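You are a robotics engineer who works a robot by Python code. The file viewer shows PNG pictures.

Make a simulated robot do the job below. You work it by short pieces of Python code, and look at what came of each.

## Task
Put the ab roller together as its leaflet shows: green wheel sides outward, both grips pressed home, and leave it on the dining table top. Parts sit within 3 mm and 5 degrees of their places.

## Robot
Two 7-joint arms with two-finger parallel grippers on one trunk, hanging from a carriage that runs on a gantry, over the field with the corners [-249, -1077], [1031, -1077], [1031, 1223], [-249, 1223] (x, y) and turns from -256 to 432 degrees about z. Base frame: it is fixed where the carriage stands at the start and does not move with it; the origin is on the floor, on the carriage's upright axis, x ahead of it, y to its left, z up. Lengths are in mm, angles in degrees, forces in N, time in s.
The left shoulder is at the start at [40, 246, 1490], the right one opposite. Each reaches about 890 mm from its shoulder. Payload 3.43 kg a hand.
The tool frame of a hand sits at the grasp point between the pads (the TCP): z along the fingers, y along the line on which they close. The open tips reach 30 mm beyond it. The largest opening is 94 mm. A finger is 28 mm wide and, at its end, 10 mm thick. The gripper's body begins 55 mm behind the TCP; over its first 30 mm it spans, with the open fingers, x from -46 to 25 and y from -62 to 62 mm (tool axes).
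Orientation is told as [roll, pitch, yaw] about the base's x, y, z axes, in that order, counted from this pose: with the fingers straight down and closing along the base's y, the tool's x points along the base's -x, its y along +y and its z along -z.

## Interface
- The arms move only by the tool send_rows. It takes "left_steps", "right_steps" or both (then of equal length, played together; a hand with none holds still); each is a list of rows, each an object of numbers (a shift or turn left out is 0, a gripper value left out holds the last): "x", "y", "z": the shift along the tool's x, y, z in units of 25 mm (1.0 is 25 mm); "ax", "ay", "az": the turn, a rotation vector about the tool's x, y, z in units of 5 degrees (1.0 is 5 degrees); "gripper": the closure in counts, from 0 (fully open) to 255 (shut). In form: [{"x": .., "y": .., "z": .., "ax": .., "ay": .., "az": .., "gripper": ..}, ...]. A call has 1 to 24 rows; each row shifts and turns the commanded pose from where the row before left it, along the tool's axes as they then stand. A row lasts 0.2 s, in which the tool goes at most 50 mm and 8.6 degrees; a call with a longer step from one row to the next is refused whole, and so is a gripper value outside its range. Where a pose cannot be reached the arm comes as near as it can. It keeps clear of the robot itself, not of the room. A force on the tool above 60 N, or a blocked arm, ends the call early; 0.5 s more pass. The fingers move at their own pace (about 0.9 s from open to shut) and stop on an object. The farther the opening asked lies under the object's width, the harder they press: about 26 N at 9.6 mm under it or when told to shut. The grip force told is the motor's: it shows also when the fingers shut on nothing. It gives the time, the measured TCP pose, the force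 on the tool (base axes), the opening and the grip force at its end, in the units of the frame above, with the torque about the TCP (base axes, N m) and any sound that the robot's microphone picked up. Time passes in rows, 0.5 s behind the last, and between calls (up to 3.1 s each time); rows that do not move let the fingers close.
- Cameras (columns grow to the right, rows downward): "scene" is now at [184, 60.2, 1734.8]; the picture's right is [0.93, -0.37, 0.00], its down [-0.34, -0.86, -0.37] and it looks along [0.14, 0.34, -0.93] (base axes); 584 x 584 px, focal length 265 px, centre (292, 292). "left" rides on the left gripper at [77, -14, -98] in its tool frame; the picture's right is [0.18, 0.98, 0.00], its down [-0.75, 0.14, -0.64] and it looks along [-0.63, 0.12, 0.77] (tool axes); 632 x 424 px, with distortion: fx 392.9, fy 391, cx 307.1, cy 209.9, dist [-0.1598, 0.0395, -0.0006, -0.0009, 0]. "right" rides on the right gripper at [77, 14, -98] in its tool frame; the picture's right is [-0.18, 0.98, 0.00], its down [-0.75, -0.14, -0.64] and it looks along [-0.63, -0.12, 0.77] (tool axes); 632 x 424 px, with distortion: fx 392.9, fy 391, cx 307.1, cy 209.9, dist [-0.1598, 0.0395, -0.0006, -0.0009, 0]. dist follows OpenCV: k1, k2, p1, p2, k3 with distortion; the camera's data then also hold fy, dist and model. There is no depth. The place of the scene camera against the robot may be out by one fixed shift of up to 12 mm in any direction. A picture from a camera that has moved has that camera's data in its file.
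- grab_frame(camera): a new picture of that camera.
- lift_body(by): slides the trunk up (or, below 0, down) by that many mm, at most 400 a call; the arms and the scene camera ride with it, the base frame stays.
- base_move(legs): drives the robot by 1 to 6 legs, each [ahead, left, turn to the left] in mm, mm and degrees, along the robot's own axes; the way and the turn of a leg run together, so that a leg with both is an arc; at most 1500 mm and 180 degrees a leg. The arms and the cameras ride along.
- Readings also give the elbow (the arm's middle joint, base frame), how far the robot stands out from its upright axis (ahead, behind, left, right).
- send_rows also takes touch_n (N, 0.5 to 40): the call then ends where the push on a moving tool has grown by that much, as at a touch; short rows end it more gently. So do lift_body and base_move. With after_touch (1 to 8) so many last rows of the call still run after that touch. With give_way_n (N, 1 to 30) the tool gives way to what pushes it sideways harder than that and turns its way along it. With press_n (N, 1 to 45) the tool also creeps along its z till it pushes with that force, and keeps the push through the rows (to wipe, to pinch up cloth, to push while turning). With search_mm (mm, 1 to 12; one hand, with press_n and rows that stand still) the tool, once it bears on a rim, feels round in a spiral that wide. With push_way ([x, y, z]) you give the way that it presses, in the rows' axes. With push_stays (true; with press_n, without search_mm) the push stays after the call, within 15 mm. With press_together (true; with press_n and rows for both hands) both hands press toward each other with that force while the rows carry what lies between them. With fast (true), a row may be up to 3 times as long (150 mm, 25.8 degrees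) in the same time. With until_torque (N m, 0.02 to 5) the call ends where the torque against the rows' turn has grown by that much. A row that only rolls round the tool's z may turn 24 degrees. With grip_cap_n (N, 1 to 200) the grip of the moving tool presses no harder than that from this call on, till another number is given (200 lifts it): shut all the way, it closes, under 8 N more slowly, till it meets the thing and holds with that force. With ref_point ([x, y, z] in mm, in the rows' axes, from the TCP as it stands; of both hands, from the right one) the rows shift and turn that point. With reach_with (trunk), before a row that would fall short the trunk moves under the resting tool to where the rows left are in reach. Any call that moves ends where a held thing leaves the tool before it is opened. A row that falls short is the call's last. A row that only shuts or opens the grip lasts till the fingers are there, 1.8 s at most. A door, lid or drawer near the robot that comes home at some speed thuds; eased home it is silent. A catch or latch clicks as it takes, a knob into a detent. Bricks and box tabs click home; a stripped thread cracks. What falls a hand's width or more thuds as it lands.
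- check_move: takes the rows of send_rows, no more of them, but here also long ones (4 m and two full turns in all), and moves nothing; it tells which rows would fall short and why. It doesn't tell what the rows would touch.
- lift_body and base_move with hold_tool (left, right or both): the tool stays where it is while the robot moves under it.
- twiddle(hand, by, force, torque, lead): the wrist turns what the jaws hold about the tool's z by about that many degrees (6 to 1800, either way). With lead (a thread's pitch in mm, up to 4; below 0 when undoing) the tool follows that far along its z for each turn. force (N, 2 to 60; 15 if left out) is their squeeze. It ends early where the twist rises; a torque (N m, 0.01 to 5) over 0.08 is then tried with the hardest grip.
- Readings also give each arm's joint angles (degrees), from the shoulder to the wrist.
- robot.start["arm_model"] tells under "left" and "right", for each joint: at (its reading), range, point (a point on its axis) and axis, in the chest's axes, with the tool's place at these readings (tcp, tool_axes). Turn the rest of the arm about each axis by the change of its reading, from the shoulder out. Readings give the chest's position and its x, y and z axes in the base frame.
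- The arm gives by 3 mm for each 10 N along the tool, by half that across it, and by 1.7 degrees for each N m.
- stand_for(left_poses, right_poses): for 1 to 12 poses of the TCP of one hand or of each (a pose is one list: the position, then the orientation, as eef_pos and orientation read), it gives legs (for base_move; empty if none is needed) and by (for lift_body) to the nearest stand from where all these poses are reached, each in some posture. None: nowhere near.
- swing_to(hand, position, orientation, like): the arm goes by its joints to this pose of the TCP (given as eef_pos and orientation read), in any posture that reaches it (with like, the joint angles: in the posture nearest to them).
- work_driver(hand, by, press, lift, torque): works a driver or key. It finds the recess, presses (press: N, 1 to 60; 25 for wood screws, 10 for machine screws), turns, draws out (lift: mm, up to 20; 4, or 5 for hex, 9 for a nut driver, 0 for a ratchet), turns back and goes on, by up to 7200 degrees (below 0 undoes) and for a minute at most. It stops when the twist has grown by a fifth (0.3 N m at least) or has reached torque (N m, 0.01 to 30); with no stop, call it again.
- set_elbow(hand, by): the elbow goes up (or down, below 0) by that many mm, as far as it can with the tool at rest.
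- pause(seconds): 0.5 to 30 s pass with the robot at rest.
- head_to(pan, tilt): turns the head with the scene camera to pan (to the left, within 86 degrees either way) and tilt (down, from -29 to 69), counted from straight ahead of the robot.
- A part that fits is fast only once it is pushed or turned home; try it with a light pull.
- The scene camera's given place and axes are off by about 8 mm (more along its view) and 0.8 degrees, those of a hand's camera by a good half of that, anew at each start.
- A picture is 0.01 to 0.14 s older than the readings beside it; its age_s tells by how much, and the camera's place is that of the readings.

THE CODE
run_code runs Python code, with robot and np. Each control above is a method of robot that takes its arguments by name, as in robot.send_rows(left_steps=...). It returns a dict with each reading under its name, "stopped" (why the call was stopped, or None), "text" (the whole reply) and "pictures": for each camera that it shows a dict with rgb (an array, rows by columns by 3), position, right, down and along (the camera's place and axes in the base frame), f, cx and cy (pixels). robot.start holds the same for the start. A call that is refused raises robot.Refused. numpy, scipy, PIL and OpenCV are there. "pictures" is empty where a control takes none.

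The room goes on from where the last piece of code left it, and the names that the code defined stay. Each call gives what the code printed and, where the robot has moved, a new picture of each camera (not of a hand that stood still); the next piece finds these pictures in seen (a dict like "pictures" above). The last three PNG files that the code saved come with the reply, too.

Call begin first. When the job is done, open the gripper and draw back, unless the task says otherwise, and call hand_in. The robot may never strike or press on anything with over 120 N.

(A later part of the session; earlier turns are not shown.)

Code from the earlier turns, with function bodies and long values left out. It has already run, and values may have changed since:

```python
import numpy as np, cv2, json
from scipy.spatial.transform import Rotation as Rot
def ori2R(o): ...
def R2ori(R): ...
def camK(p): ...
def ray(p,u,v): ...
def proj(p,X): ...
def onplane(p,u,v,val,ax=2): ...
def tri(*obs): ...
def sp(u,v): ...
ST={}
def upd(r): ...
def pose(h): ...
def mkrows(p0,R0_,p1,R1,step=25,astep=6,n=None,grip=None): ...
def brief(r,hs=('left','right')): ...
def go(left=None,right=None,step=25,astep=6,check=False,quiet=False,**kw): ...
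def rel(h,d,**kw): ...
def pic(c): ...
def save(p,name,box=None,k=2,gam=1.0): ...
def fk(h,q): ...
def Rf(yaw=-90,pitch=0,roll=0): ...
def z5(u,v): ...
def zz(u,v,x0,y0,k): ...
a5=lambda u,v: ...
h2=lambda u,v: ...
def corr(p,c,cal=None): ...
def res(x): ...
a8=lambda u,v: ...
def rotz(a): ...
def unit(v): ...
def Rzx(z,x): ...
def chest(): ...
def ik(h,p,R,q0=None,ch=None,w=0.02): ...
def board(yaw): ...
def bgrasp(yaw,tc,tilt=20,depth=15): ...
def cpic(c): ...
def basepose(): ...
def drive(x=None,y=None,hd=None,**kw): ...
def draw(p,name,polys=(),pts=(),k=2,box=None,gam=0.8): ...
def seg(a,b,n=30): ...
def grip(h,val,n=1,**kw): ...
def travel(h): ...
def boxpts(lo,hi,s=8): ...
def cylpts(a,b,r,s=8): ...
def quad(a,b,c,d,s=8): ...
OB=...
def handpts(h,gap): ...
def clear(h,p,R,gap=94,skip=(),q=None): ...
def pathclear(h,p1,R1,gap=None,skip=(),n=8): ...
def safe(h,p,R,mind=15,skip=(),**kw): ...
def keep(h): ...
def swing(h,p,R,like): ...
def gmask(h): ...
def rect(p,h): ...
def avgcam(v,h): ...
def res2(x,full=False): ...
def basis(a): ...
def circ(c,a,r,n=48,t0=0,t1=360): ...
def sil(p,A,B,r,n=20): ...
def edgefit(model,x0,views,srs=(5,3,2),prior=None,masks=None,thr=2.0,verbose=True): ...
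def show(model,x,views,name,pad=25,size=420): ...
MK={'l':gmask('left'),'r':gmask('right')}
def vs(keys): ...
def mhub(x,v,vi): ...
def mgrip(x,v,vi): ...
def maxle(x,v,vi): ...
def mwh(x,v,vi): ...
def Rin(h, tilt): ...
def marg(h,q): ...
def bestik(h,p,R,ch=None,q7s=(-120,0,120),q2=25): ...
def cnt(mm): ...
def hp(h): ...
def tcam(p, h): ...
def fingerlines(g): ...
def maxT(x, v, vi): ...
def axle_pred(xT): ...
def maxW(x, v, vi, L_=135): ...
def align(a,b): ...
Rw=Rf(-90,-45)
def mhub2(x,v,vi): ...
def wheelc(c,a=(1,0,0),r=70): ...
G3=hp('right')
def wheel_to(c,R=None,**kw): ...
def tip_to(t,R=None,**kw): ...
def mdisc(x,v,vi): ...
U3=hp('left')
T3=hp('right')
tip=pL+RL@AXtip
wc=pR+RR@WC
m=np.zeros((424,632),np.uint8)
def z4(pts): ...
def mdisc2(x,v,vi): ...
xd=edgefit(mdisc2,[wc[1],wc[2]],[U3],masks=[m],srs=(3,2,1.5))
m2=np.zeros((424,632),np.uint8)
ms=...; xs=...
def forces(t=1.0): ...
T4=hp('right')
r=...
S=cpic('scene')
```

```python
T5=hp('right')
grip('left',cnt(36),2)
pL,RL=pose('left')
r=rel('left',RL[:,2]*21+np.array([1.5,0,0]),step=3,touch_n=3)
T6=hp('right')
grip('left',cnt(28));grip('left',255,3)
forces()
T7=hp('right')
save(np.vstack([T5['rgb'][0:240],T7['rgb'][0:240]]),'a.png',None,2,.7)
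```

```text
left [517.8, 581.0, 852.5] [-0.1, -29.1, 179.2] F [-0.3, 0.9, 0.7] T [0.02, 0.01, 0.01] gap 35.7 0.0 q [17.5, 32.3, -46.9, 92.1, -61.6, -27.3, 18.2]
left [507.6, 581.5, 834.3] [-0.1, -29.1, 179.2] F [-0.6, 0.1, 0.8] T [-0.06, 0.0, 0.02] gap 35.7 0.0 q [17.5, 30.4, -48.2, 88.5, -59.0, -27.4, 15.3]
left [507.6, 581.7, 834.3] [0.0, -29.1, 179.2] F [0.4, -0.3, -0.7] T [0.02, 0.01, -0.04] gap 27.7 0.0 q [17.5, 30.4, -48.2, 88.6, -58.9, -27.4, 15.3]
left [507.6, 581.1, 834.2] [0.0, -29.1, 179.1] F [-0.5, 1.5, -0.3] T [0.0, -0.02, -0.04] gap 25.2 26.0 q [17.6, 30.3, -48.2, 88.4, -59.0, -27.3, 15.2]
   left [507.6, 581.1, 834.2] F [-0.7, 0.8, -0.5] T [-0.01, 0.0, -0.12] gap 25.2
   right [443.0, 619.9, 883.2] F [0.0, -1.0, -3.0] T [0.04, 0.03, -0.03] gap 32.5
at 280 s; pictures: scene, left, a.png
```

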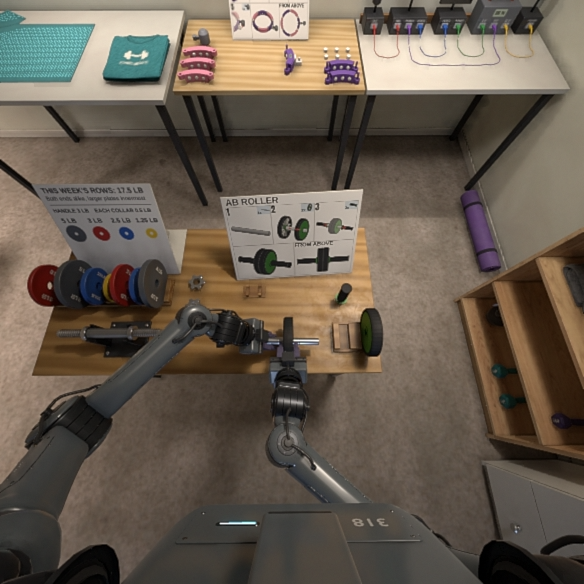

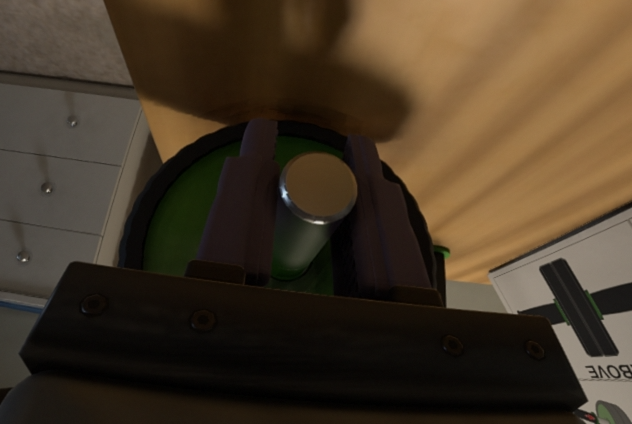

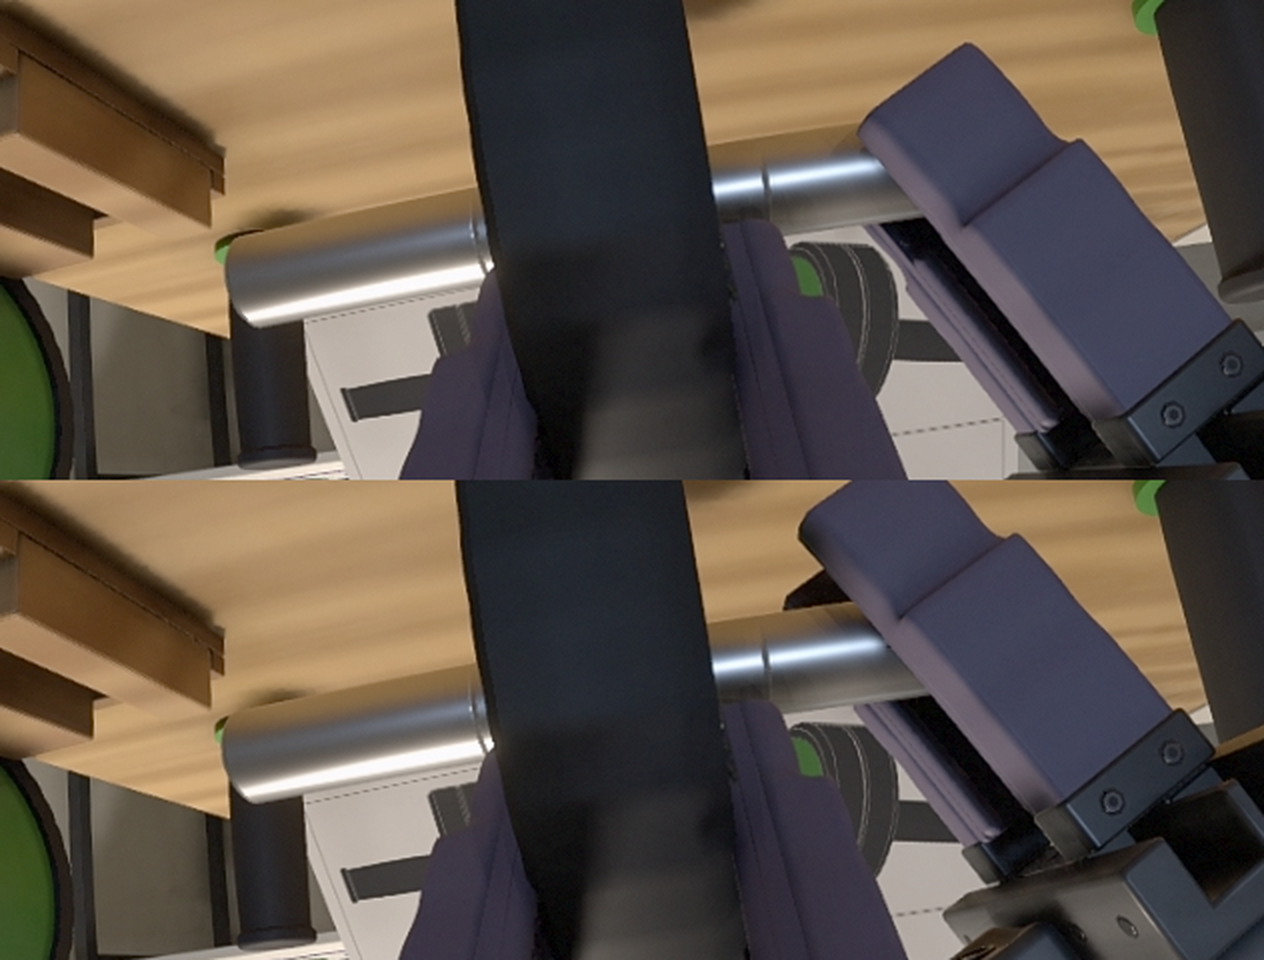

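```python
def rel2(dl,dr=None,step=5,**kw):
    dr=dl if dr is None else dr
    dl=pose('left')[1].T@np.array(dl,float);dr=pose('right')[1].T@np.array(dr,float)
    n=max(1,int(np.ceil(max(np.linalg.norm(dl),np.linalg.norm(dr))/step)))
    row=lambda d:dict(x=float(d[0]/n/25),y=float(d[1]/n/25),z=float(d[2]/n/25))
    r=upd(robot.send_rows(left_steps=[row(dl)]*n,right_steps=[row(dr)]*n,**kw));brief(r);return r
r=rel('right',[11,0,0],step=2,touch_n=3.5)
pL,RL=pose('left');AXtip=RL.T@(np.array([351.5,582,841.8])-pL);AXdir=RL.T@np.array([1.,0,0]);RL2=RL.copy()
r=rel2([25,0,-4],step=4)
forces()
T8=hp('right')
grip('right',cnt(46),2)
forces(2)
T9=hp('right')
save(np.vstack([T8['rgb'][0:240],T9['rgb'][0:240]]),'a.png',None,2,.7)
```

```text
right [454.3, 620.6, 883.4] [-0.2, -45.1, -89.9] F [0.1, -0.3, -3.3] T [0.08, 0.03, -0.03] gap 32.5 25.7 q [-19.8, -4.8, -52.5, 96.1, 57.3, -28.4, -11.1]
left [533.1, 581.2, 831.9] [0.0, -29.5, 178.8] F [0.5, 2.3, 4.8] T [-0.01, 0.18, -0.16] gap 25.1 26.2 q [16.8, 33.0, -47.2, 88.3, -58.9, -24.5, 13.4]
right [479.2, 620.1, 881.3] [-0.7, -45.5, -89.7] F [-1.5, -1.9, 1.6] T [0.0, 0.22, -0.05] gap 32.5 25.6 q [-18.8, -8.4, -53.5, 91.3, 58.4, -26.2, -11.0]
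   left [533.2, 581.1, 831.9] F [-0.7, 2.6, 5.6] T [-0.02, 0.16, -0.13] gap 25.1
   right [479.3, 620.1, 881.3] F [-2.1, -2.3, 1.7] T [-0.03, 0.22, -0.04] gap 32.5
right [479.3, 619.8, 881.3] [-0.5, -45.3, -89.9] F [-0.1, -0.3, 0.0] T [-0.04, -0.03, 0.0] gap 46.4 0.0 q [-18.8, -8.4, -53.4, 91.4, 58.3, -26.4, -11.0]
   left [533.7, 580.4, 832.2] F [0.2, 1.5, 3.2] T [-0.01, 0.15, -0.06] gap 25.1
   right [479.3, 619.7, 881.4] F [-0.5, -0.3, 0.0] T [0.0, 0.0, 0.04] gap 46.4
at 288 s; pictures: scene, right, left, a.png
```

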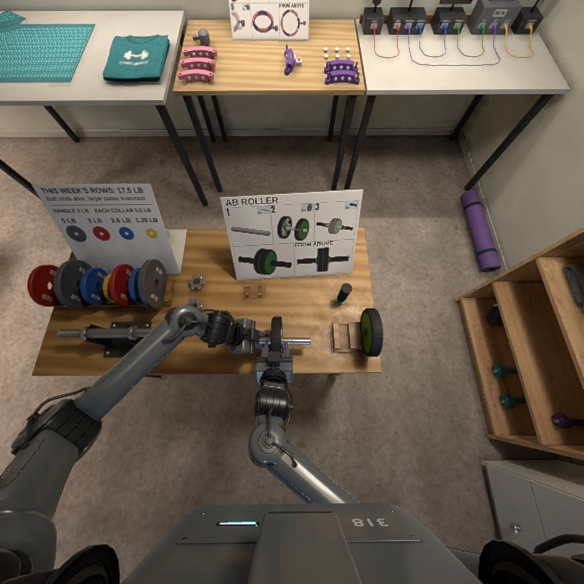

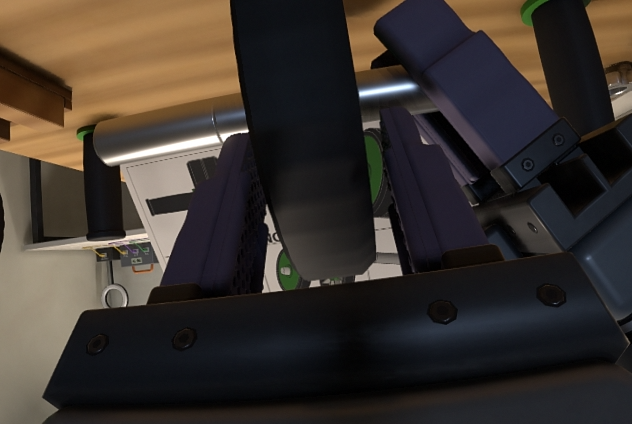

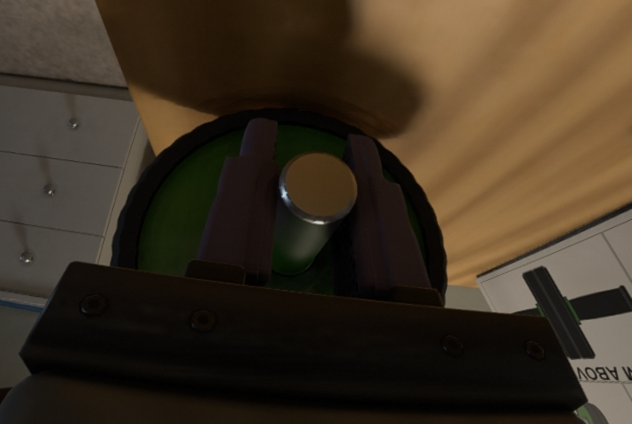

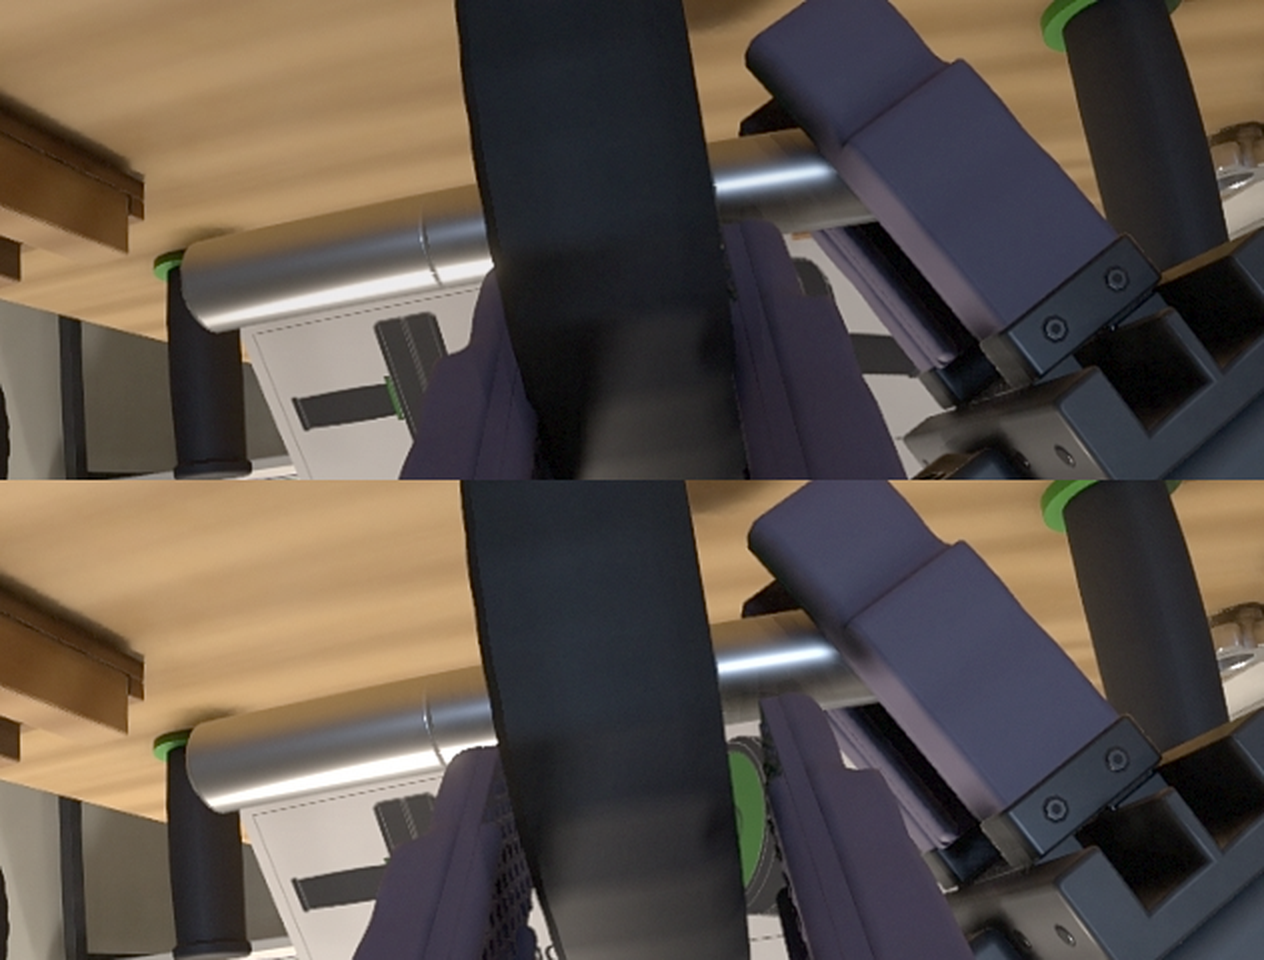

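```python
rel('left',[0,0,1.2])
pR,RR=pose('right')
rel('right',-RR[:,2]*70,step=8)
OB['wA']=cylpts([466,581,840],[496,581,840],75,6)
forces()
cB=np.array([192.5,554.4,846.8])
r=safe('right',np.array([380,575,846.8])-Rw[:,2]*125,Rw,mind=10);K1=hp('right')
r=safe('right',np.array([290,556,846.8])-Rw[:,2]*110,Rw,mind=10);K2=hp('right')
r=safe('right',np.array([260,556,846.8])-Rw[:,2]*80,Rw,mind=10);K3=hp('right')
xhB=edgefit(mhub2,[207,555,847,61],[K1,K2,K3],masks=[MK['r']]*3,srs=(6,3,2),prior=[3,3,3,1]);show(mhub2,xhB,[K1,K2,K3],'a.png')
```

```text
left [532.9, 581.1, 832.1] [-0.1, -29.0, 179.2] F [0.4, 0.1, 0.0] T [0.02, 0.02, 0.0] gap 25.1 26.4 q [16.7, 33.1, -47.2, 88.7, -58.9, -25.1, 14.0]
right [479.3, 671.4, 928.3] [0.2, -45.3, -90.2] F [0.6, 0.1, -0.4] T [-0.01, 0.0, -0.03] gap 46.4 0.0 q [-26.0, -7.1, -59.6, 102.6, 66.3, -24.2, -19.6]
   left [533.0, 581.1, 832.0] F [0.9, -0.2, 1.1] T [-0.01, 0.01, 0.02] gap 25.1
   right [479.2, 671.4, 928.4] F [-0.1, -0.3, 0.1] T [0.02, -0.01, 0.04] gap 46.4
clear {('wA', 'fing'): 21}
every row is in reach
right [379.1, 661.7, 938.1] [-0.4, -45.2, -89.6] F [0.0, 0.7, -1.1] T [0.0, 0.01, 0.0] gap 46.4 0.1 q [-27.9, 6.7, -53.9, 117.4, 62.5, -31.9, -18.5]
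clear {('wB', 'fing'): 49}
every row is in reach
right [292.0, 633.4, 923.2] [0.4, -44.7, -90.1] F [0.0, -0.6, -0.5] T [0.0, -0.03, -0.01] gap 46.4 0.1 q [-27.7, 20.3, -43.6, 121.4, 48.8, -39.8, -2.7]
clear {('wB', 'fing'): 12}
every row is in reach
right [259.3, 611.5, 904.4] [0.2, -45.2, -90.2] F [-0.2, -0.8, -0.2] T [-0.04, 0.02, 0.05] gap 46.4 0.0 q [-25.8, 25.7, -39.5, 118.3, 40.2, -40.3, 8.3]
fit [206.17 553.84 845.92  61.3 ] n [162, 75, 75] med px 0.55
at 296 s; pictures: scene, right, a.png
```

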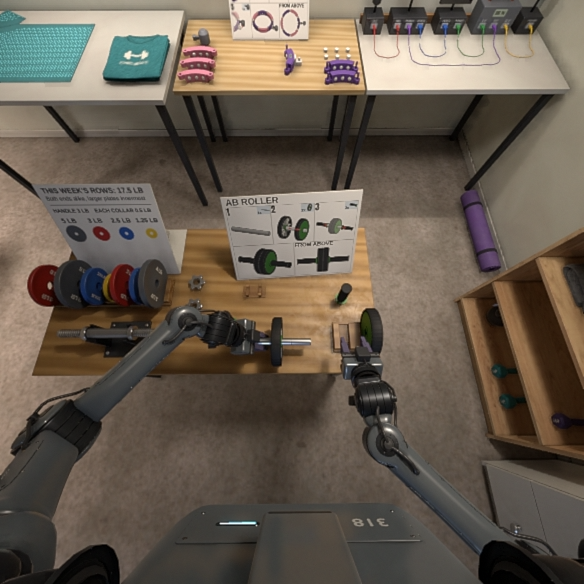

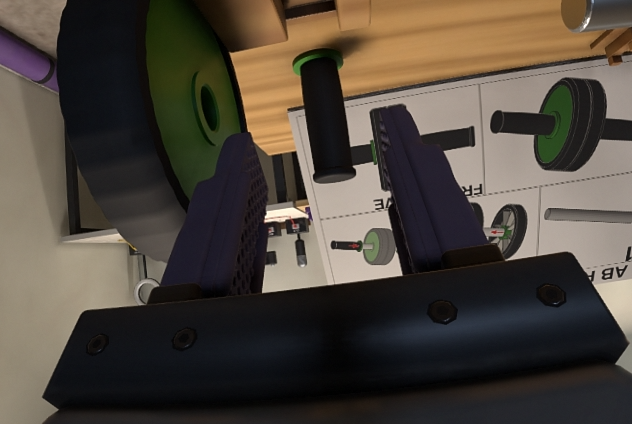

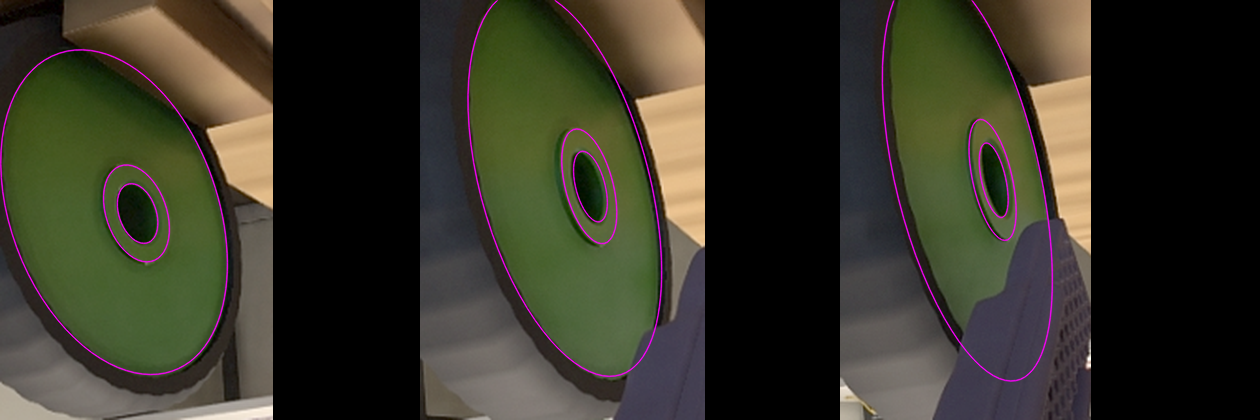

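```python
cB=np.array([191.8,554.0,846.2])
grip('right',cnt(52))
r=safe('right',np.array([260,554,846.2])-Rw[:,2]*130,Rw,mind=8)
r=safe('right',cB-Rw[:,2]*130,Rw,mind=8)
r=safe('right',cB-Rw[:,2]*100,Rw,mind=0)
G=hp('right');draw(G,'a.png',wheelc(cB,r=72))
def mrim(x,v,vi): return sil2(v,x)
```

```text
right [259.3, 611.7, 904.3] [0.2, -45.2, -90.2] F [0.0, -0.3, 0.2] T [-0.01, -0.01, 0.0] gap 52.4 0.0 q [-25.9, 25.7, -39.5, 118.3, 40.2, -40.2, 8.3]
clear {('wB', 'fing'): 14}
every row is in reach
right [261.1, 646.3, 936.6] [-0.6, -44.7, -89.7] F [-0.2, -0.5, -0.4] T [-0.01, 0.01, 0.01] gap 52.4 0.0 q [-31.2, 26.3, -41.6, 126.6, 48.1, -40.5, -0.4]
clear {('wB', 'fing'): 26}
every row is in reach
right [190.7, 644.0, 936.6] [0.2, -45.0, -89.8] F [-0.9, 0.5, 0.2] T [-0.01, 0.01, 0.03] gap 52.4 0.0 q [-35.3, 41.6, -33.1, 128.8, 35.3, -40.9, 20.5]
clear {('wB', 'fing'): 10}
every row is in reach
right [192.1, 628.5, 919.1] [0.2, -45.4, -90.3] F [1.4, 0.0, 1.0] T [0.02, 0.0, -0.01] gap 52.4 0.0 q [-31.8, 39.4, -33.3, 124.1, 33.0, -39.9, 22.2]
at 299 s; pictures: scene, right, a.png
```

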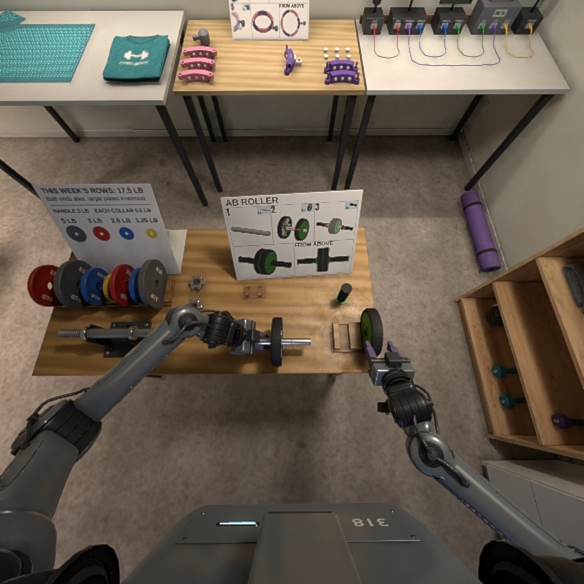

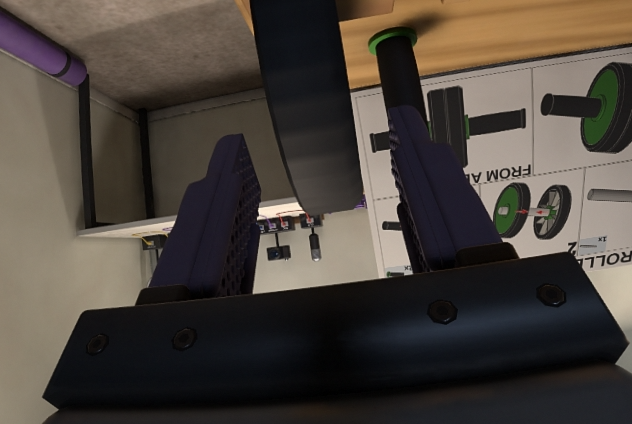

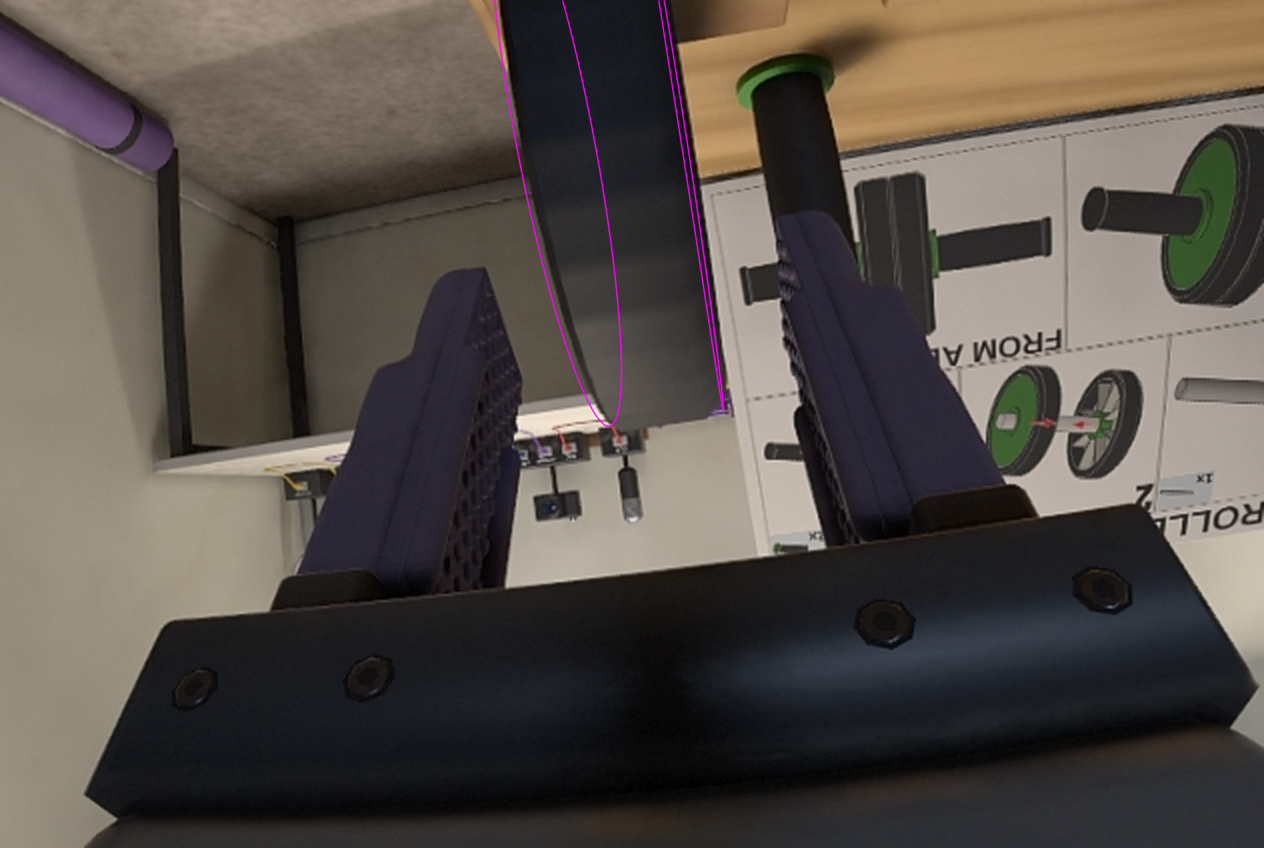

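```python
cB=np.array([192.4,554.0,846.2])
r=go(right=(cB-Rw[:,2]*58,Rw),step=6,touch_n=2.5)
grip('right',cnt(37));grip('right',255,3)
forces()
pR,RR=pose('right');WC=RR.T@(cB-pR);WAX=RR.T@np.array([1.,0,0]);print('wheel centre in tool',WC,WAX)
GB2=hp('right')
rel('right',[0,0,10],step=2.5,touch_n=7)
rel('right',[0,0,45],step=6)
GB3=hp('right');del OB['wB']
save(np.hstack([G3['rgb'][0:320,200:420],GB2['rgb'][0:320,200:420],GB3['rgb'][0:320,200:420]]),'a.png',None,2.2,.6)
```

```text
right [192.3, 594.2, 887.7] [0.1, -45.0, -90.2] F [-0.4, -0.7, 1.4] T [0.01, -0.02, -0.03] gap 52.4 0.1 q [-25.6, 36.3, -32.8, 115.9, 26.5, -39.4, 26.4]
right [192.6, 594.1, 887.6] [-0.7, -44.9, -89.8] F [0.6, -0.1, -0.1] T [0.02, 0.02, -0.02] gap 37.2 0.1 q [-25.5, 36.1, -33.1, 115.9, 27.2, -39.6, 25.5]
right [192.5, 594.0, 887.7] [-0.7, -44.9, -89.8] F [-0.3, -0.3, 0.9] T [-0.01, -0.01, 0.02] gap 32.6 26.0 q [-25.5, 36.1, -33.1, 115.9, 27.2, -39.6, 25.4]
   left [533.9, 583.1, 832.0] F [0.3, -0.3, -0.1] T [0.02, 0.01, 0.02] gap 25.1
   right [192.5, 594.0, 887.7] F [-0.2, 0.2, 0.4] T [0.01, 0.01, -0.01] gap 32.6
wheel centre in tool [ 0.96  0.46 57.63] [-0.    1.   -0.01]
right [191.2, 595.0, 896.9] [-0.6, -44.7, -89.8] F [-0.4, 0.6, -1.0] T [0.02, 0.0, -0.01] gap 32.6 26.5 q [-26.0, 36.7, -32.6, 117.8, 27.4, -40.9, 25.1]
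right [191.6, 595.6, 941.4] [-0.6, -44.7, -89.8] F [-0.2, 0.1, -1.0] T [0.04, 0.0, -0.02] gap 32.6 25.9 q [-27.5, 38.8, -30.9, 125.9, 28.8, -46.9, 22.9]
at 307 s; pictures: scene, right, a.png
```

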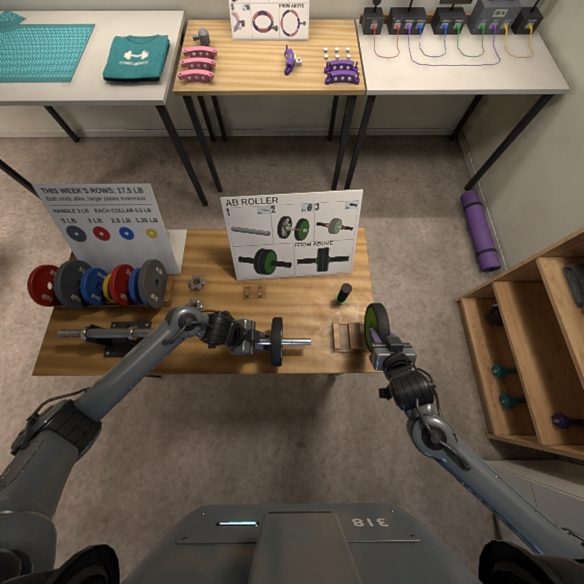

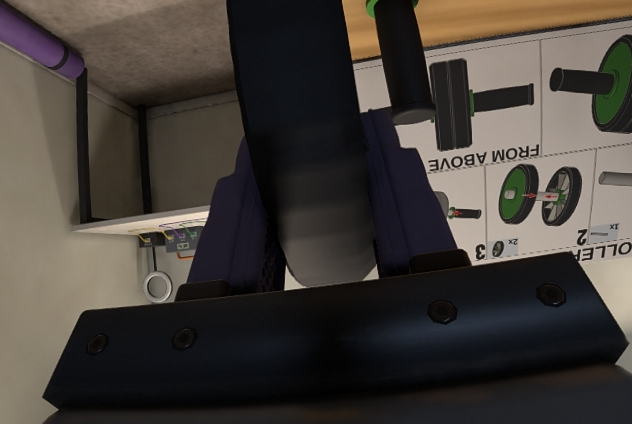

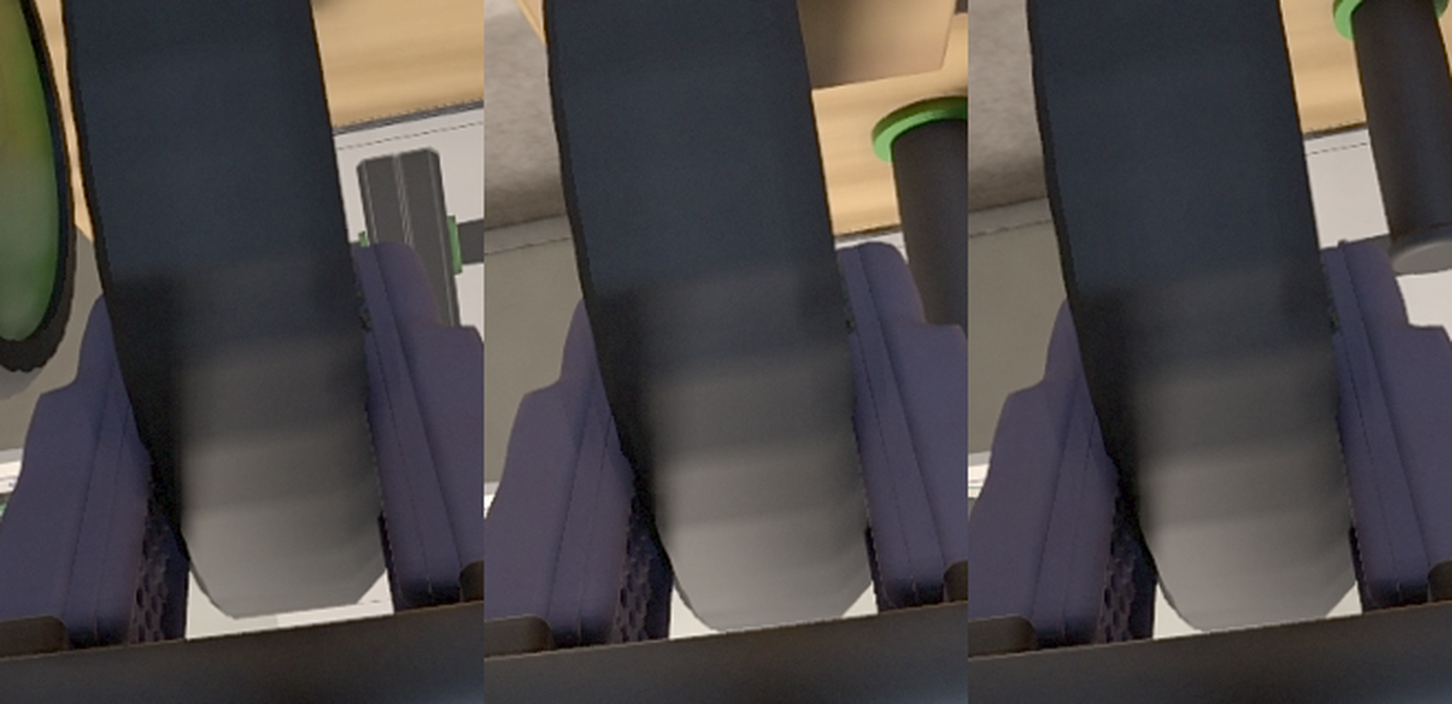

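```python
for pit in (-20,-30,-45,-60):
    for x in (335,425):
        R=Rf(-90,pit)@rotz(180);p=np.array([x,582,846])-R@WC
        o=[]
        for q0 in ([0,40,-45,100,10,-45,-140],[-25,0,-50,105,60,-35,150]):
            q,e,pts=ik('right',p,R,q0=q0,w=0.08);o+=[q,e]
        print(pit,x,*o)
```

```text
-20 335 [  -3.   26.  -50.  115.   12.  -80. -137.] 0.1 [-15.  -3. -36. 110.  70. -67. 141.] 0.2
-20 425 [  11.   19.  -67.  106.   16.  -85. -127.] 0.2 [-14. -16. -40.  99.  76. -57. 137.] 0.2
-30 335 [  11.   34.  -78.  114.   44.  -73. -142.] 0.6 [-24.   0. -35. 113.  51. -53. 158.] 0.1
-30 425 [  27.   23.  -94.  106.   31.  -82. -118.] 0.5 [-20. -10. -44. 103.  62. -47. 152.] 0.0
-45 335 [  -8.   25.  -67.  109.   62.  -44. -170.] 0.4 [-32.   4. -35. 112.  40. -31. 170.] 0.2
-45 425 [   6.   13.  -85.   97.   77.  -51. -170.] 0.8 [-24.  -3. -48. 101.  53. -28. 167.] 0.1
-60 335 [ -19.   20.  -58.  102.   57.  -17. -170.] 0.2 [-40.  -4. -25. 105.  24.  -4. 170.] 0.3
-60 425 [  -9.    9.  -72.   90.   69.  -21. -170.] 0.3 [-32.  -7. -40.  95.  39.  -2. 170.] 0.2
at 307 s; pictures: none, as the robot has not moved
```

```python
rel('left',[0,0,5.5],step=2)
Rw2=align(Rw@WAX,[1,0,0])@Rw
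wheel_to([300,575,900],Rw2,step=15)
wheel_to([340,582,890],Rw2,step=10)
wheel_to([340,582,850],Rw2,step=6,touch_n=3)
forces()
M1=hp('right')
pL,RL=pose('left');tip=pL+RL@AXtip;print(tip)
mm1=gmask('right');mm1[:,200:372]=0
def maxW2(x,v,vi): return maxW(x,v,vi,80)[:3]
xw=edgefit(maxW2,[*tip,0,0],[M1],masks=[mm1],srs=(8,4,2),prior=[5,5,5,1,2])
draw(M1,'a.png',maxW2(xw,M1,0))
```

```text
left [532.8, 582.2, 835.8] [-0.1, -28.8, 179.2] F [0.0, 0.4, -1.9] T [0.01, -0.15, -0.02] gap 25.1 25.8 q [16.9, 33.2, -47.1, 89.5, -59.7, -25.6, 14.9]
right [299.8, 613.4, 941.5] [-0.6, -44.7, -89.8] F [-0.5, -0.5, -1.7] T [-0.01, -0.01, 0.05] gap 32.6 25.5 q [-22.8, 19.5, -46.4, 122.3, 54.4, -43.8, -7.2]
right [340.9, 622.8, 930.4] [-0.6, -45.2, -89.8] F [-0.2, 0.1, -1.2] T [0.08, 0.03, 0.0] gap 32.6 26.1 q [-22.4, 13.2, -50.4, 117.7, 58.6, -39.2, -11.5]
right [338.1, 622.3, 893.9] [-0.6, -45.2, -89.8] F [-0.7, 0.3, -1.5] T [0.02, 0.01, -0.02] gap 32.6 25.8 q [-21.4, 14.5, -49.9, 111.1, 53.2, -36.7, -2.8]
   left [532.4, 581.2, 836.6] F [0.1, 0.0, -3.4] T [-0.02, -0.17, -0.03] gap 25.1
   right [338.0, 622.5, 893.4] F [0.5, 0.7, -0.6] T [0.06, 0.0, 0.01] gap 32.6
[374.77 582.02 842.47]
fit [376.85 583.3  842.44  -3.52  -1.63] n [84] med px 0.22
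at 315 s; pictures: scene, right, left, a.png
```

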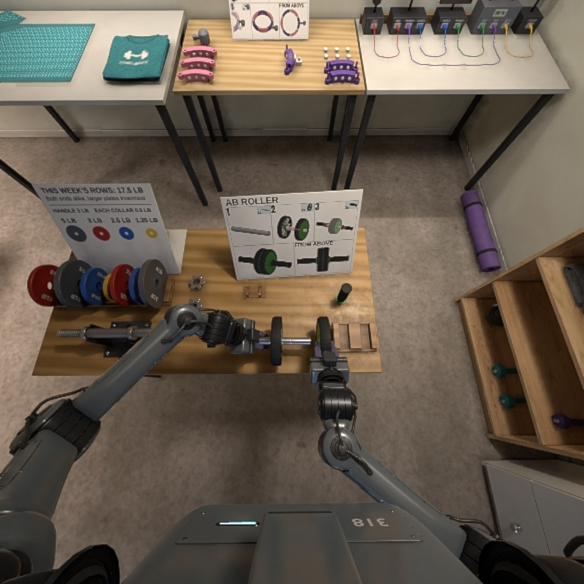

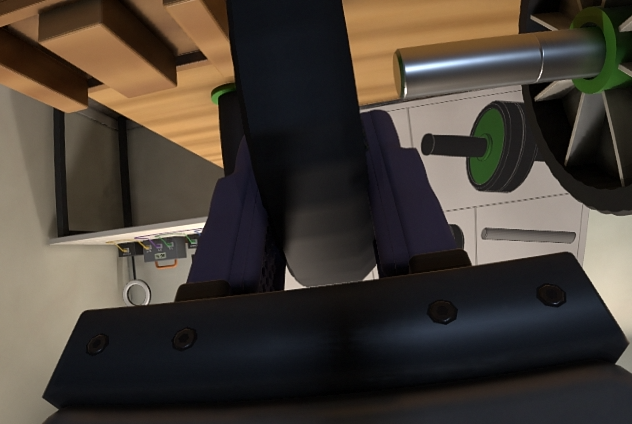

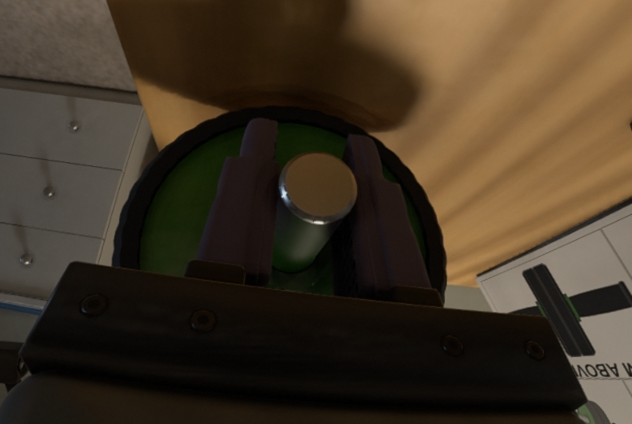

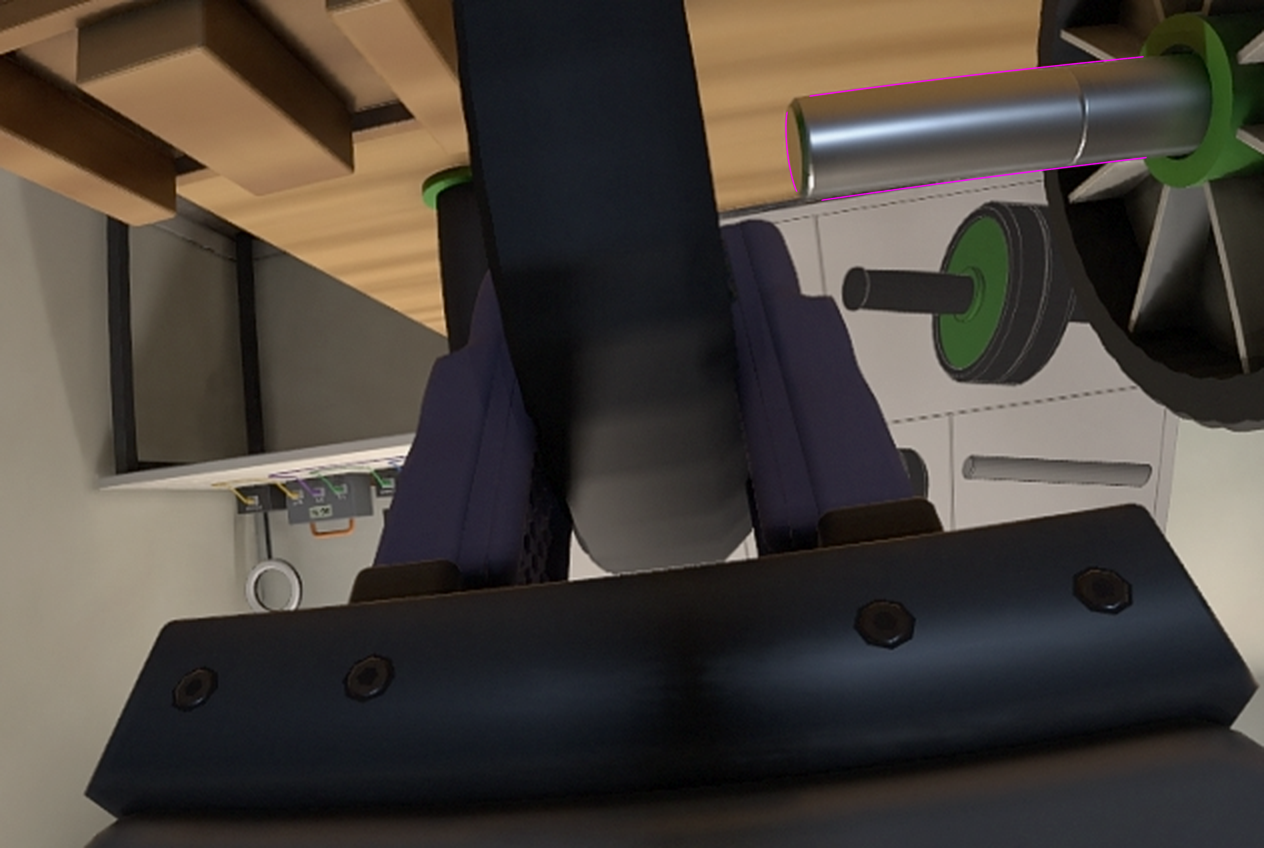

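```python
wheel_to([335,582,905],Rw2,step=12)
Rw3=Rot.from_euler('x',15,degrees=True).as_matrix()@Rw2;print(R2ori(Rw3))
if abs(R2ori(Rw3)[1]+30)>3: Rw3=Rot.from_euler('x',-15,degrees=True).as_matrix()@Rw2;print(R2ori(Rw3))
r=wheel_to([290,595,895],Rw3,step=12);print([l for l in r['text'].split('\n') if 'allow' in l])
for sg in (1,-1):
    print(sg,robot.check_move(right_steps=[{'az':sg*2.0}]*18)['text'])
```

```text
right [336.7, 623.7, 946.2] [-0.6, -45.2, -89.8] F [0.8, 0.6, -1.5] T [0.05, 0.02, -0.01] gap 32.6 26.3 q [-22.5, 13.3, -50.4, 120.5, 60.5, -40.6, -14.4]
[ -0.64 -30.   -89.84]
right [289.3, 619.6, 943.4] [-0.8, -30.0, -89.8] F [-0.3, -0.4, -1.5] T [0.03, -0.02, -0.02] gap 32.6 26.2 q [-19.1, 13.1, -42.8, 124.7, 67.5, -63.6, -26.7]
["right joints allow a turn about the tool's z of: [80.0, -360.0]"]
1 every row is in reach
-1 every row is in reach
at 318 s; pictures: scene, right
```

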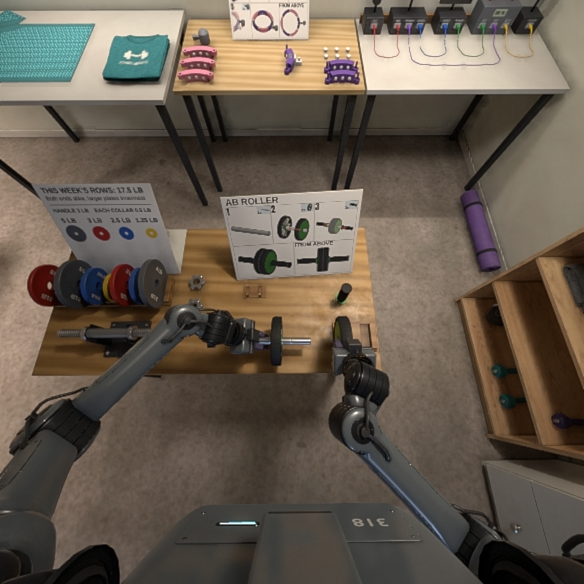

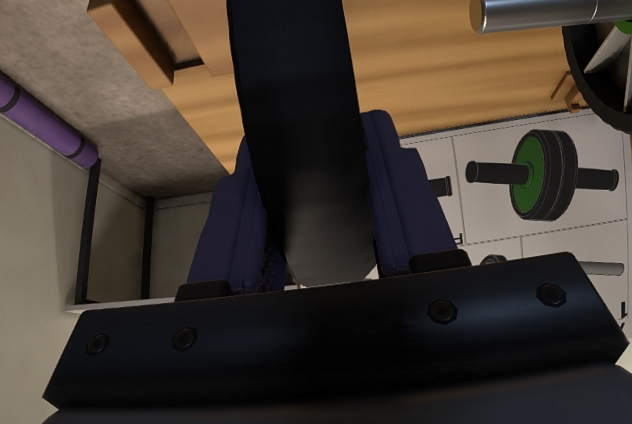

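```python
r=upd(robot.send_rows(right_steps=[{'az':-1.5}]*24));brief(r,['right'])
pR,RR=pose('right');print(pR+RR@WC,RR@WAX,ST['right_elbow'])
```

```text
right [291.3, 622.1, 944.1] [0.6, 29.6, 89.8] F [-0.1, 0.5, -1.3] T [0.01, -0.03, -0.01] gap 32.6 25.7 q [17.2, 46.0, -81.5, 126.7, 33.7, -78.4, -129.0]
[290.13 592.81 894.47] [-1.    0.02  0.02] [-42.7, 821.7, 1159.0]
at 323 s; pictures: scene, right
```

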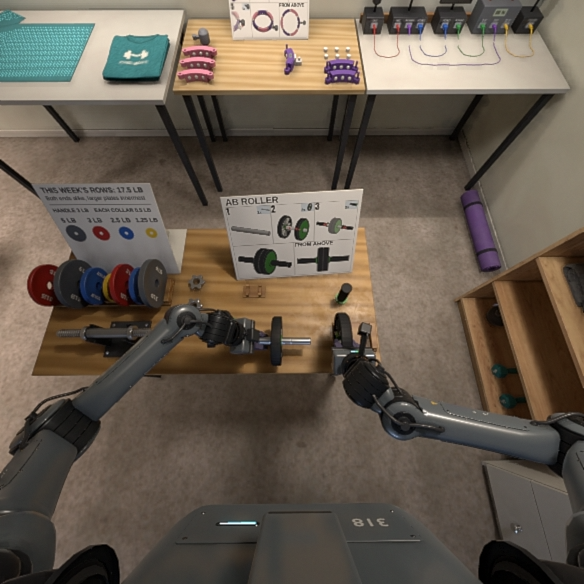

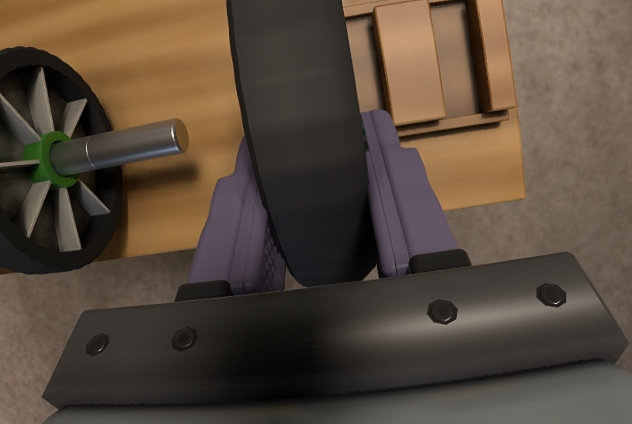

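```python
WAX=np.array([0,1.,0])
Rfl=Rf(-90,-38)@rotz(180)
r=wheel_to([342,582,895],Rfl,step=10,astep=3)
r=wheel_to([345,582,845],Rfl,step=5,touch_n=3)
N1=hp('right');N1t=tcam(N1,'right');T5t=tcam(T5,'right');T3t=tcam(T3,'right');M1t=tcam(M1,'right')
# axle in the tool frame: point at y=0 (x,z) and slopes; segments y0..y1
def mk_ax(segs):
    def m(x,v,vi):
        P=lambda y:np.array([x[0]+np.radians(x[2])*y,y,x[1]+np.radians(x[3])*y]);o=[]
        for a,b in segs: o+=sil(v,P(a),P(b),11,60)
        return o
    return m
mr=gmask('right');mr[:,225:372]=0;mr[100:,372:430]=0;mr[130:,190:250]=0
mA=mk_ax([(-85,-35),(28,45)])
xA5=edgefit(mA,[1,58,0,0],[T5t],masks=[mr],srs=(6,3,1.5),prior=[10,10,.7,.7])
mB=mk_ax([(-100,-38)])
xB=edgefit(mB,[1,58,0,0],[N1t],masks=[mr],srs=(10,4,1.5),prior=[10,10,.7,.7])
def mtire(x,v,vi):
    c=np.array([x[0],x[1],x[2]]);t=np.radians(np.linspace(-12,100,70))
    e=np.c_[np.cos(t),0*t,-np.sin(t)]
    d=np.array(v['position'])-c;ph=np.arctan2(-d[2],d[0])+np.arccos(72.5/np.hypot(d[0],d[2]))
    top=c+72.5*np.array([np.cos(ph),0,-np.sin(ph)])
    return [c+x[3]*e+[0,-15,0],c+x[4]*e+[0,15,0],seg(top+[0,-9,0],top+[0,9,0],15)]
draw(T5t,'a.png',mA(xA5,T5t,0)+mtire([1,0,58,70,70],T5t,0),gam=.6)
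draw(N1t,'b.png',mB(xB,N1t,0)+mtire([1,0,58,70,70],N1t,0),gam=.6)
```

```text
right [340.3, 618.6, 940.9] [0.3, 38.3, 90.1] F [1.4, 0.3, -1.2] T [0.06, -0.01, -0.04] gap 32.6 26.2 q [56.1, 28.7, -131.4, 120.4, 56.5, -85.0, -111.0]
right [347.1, 617.4, 890.9] [-0.4, 38.1, 89.9] F [0.1, 1.3, -1.5] T [0.0, 0.0, -0.01] gap 32.6 26.2 q [45.1, 29.8, -122.7, 111.4, 50.1, -77.5, -111.2]
fit [ 1.64 61.32  0.01 -0.02] n [121] med px 0.0
fit [-6.96 63.59 -0.34 -0.15] n [23] med px 0.24
at 327 s; pictures: scene, right, a.png, b.png
```

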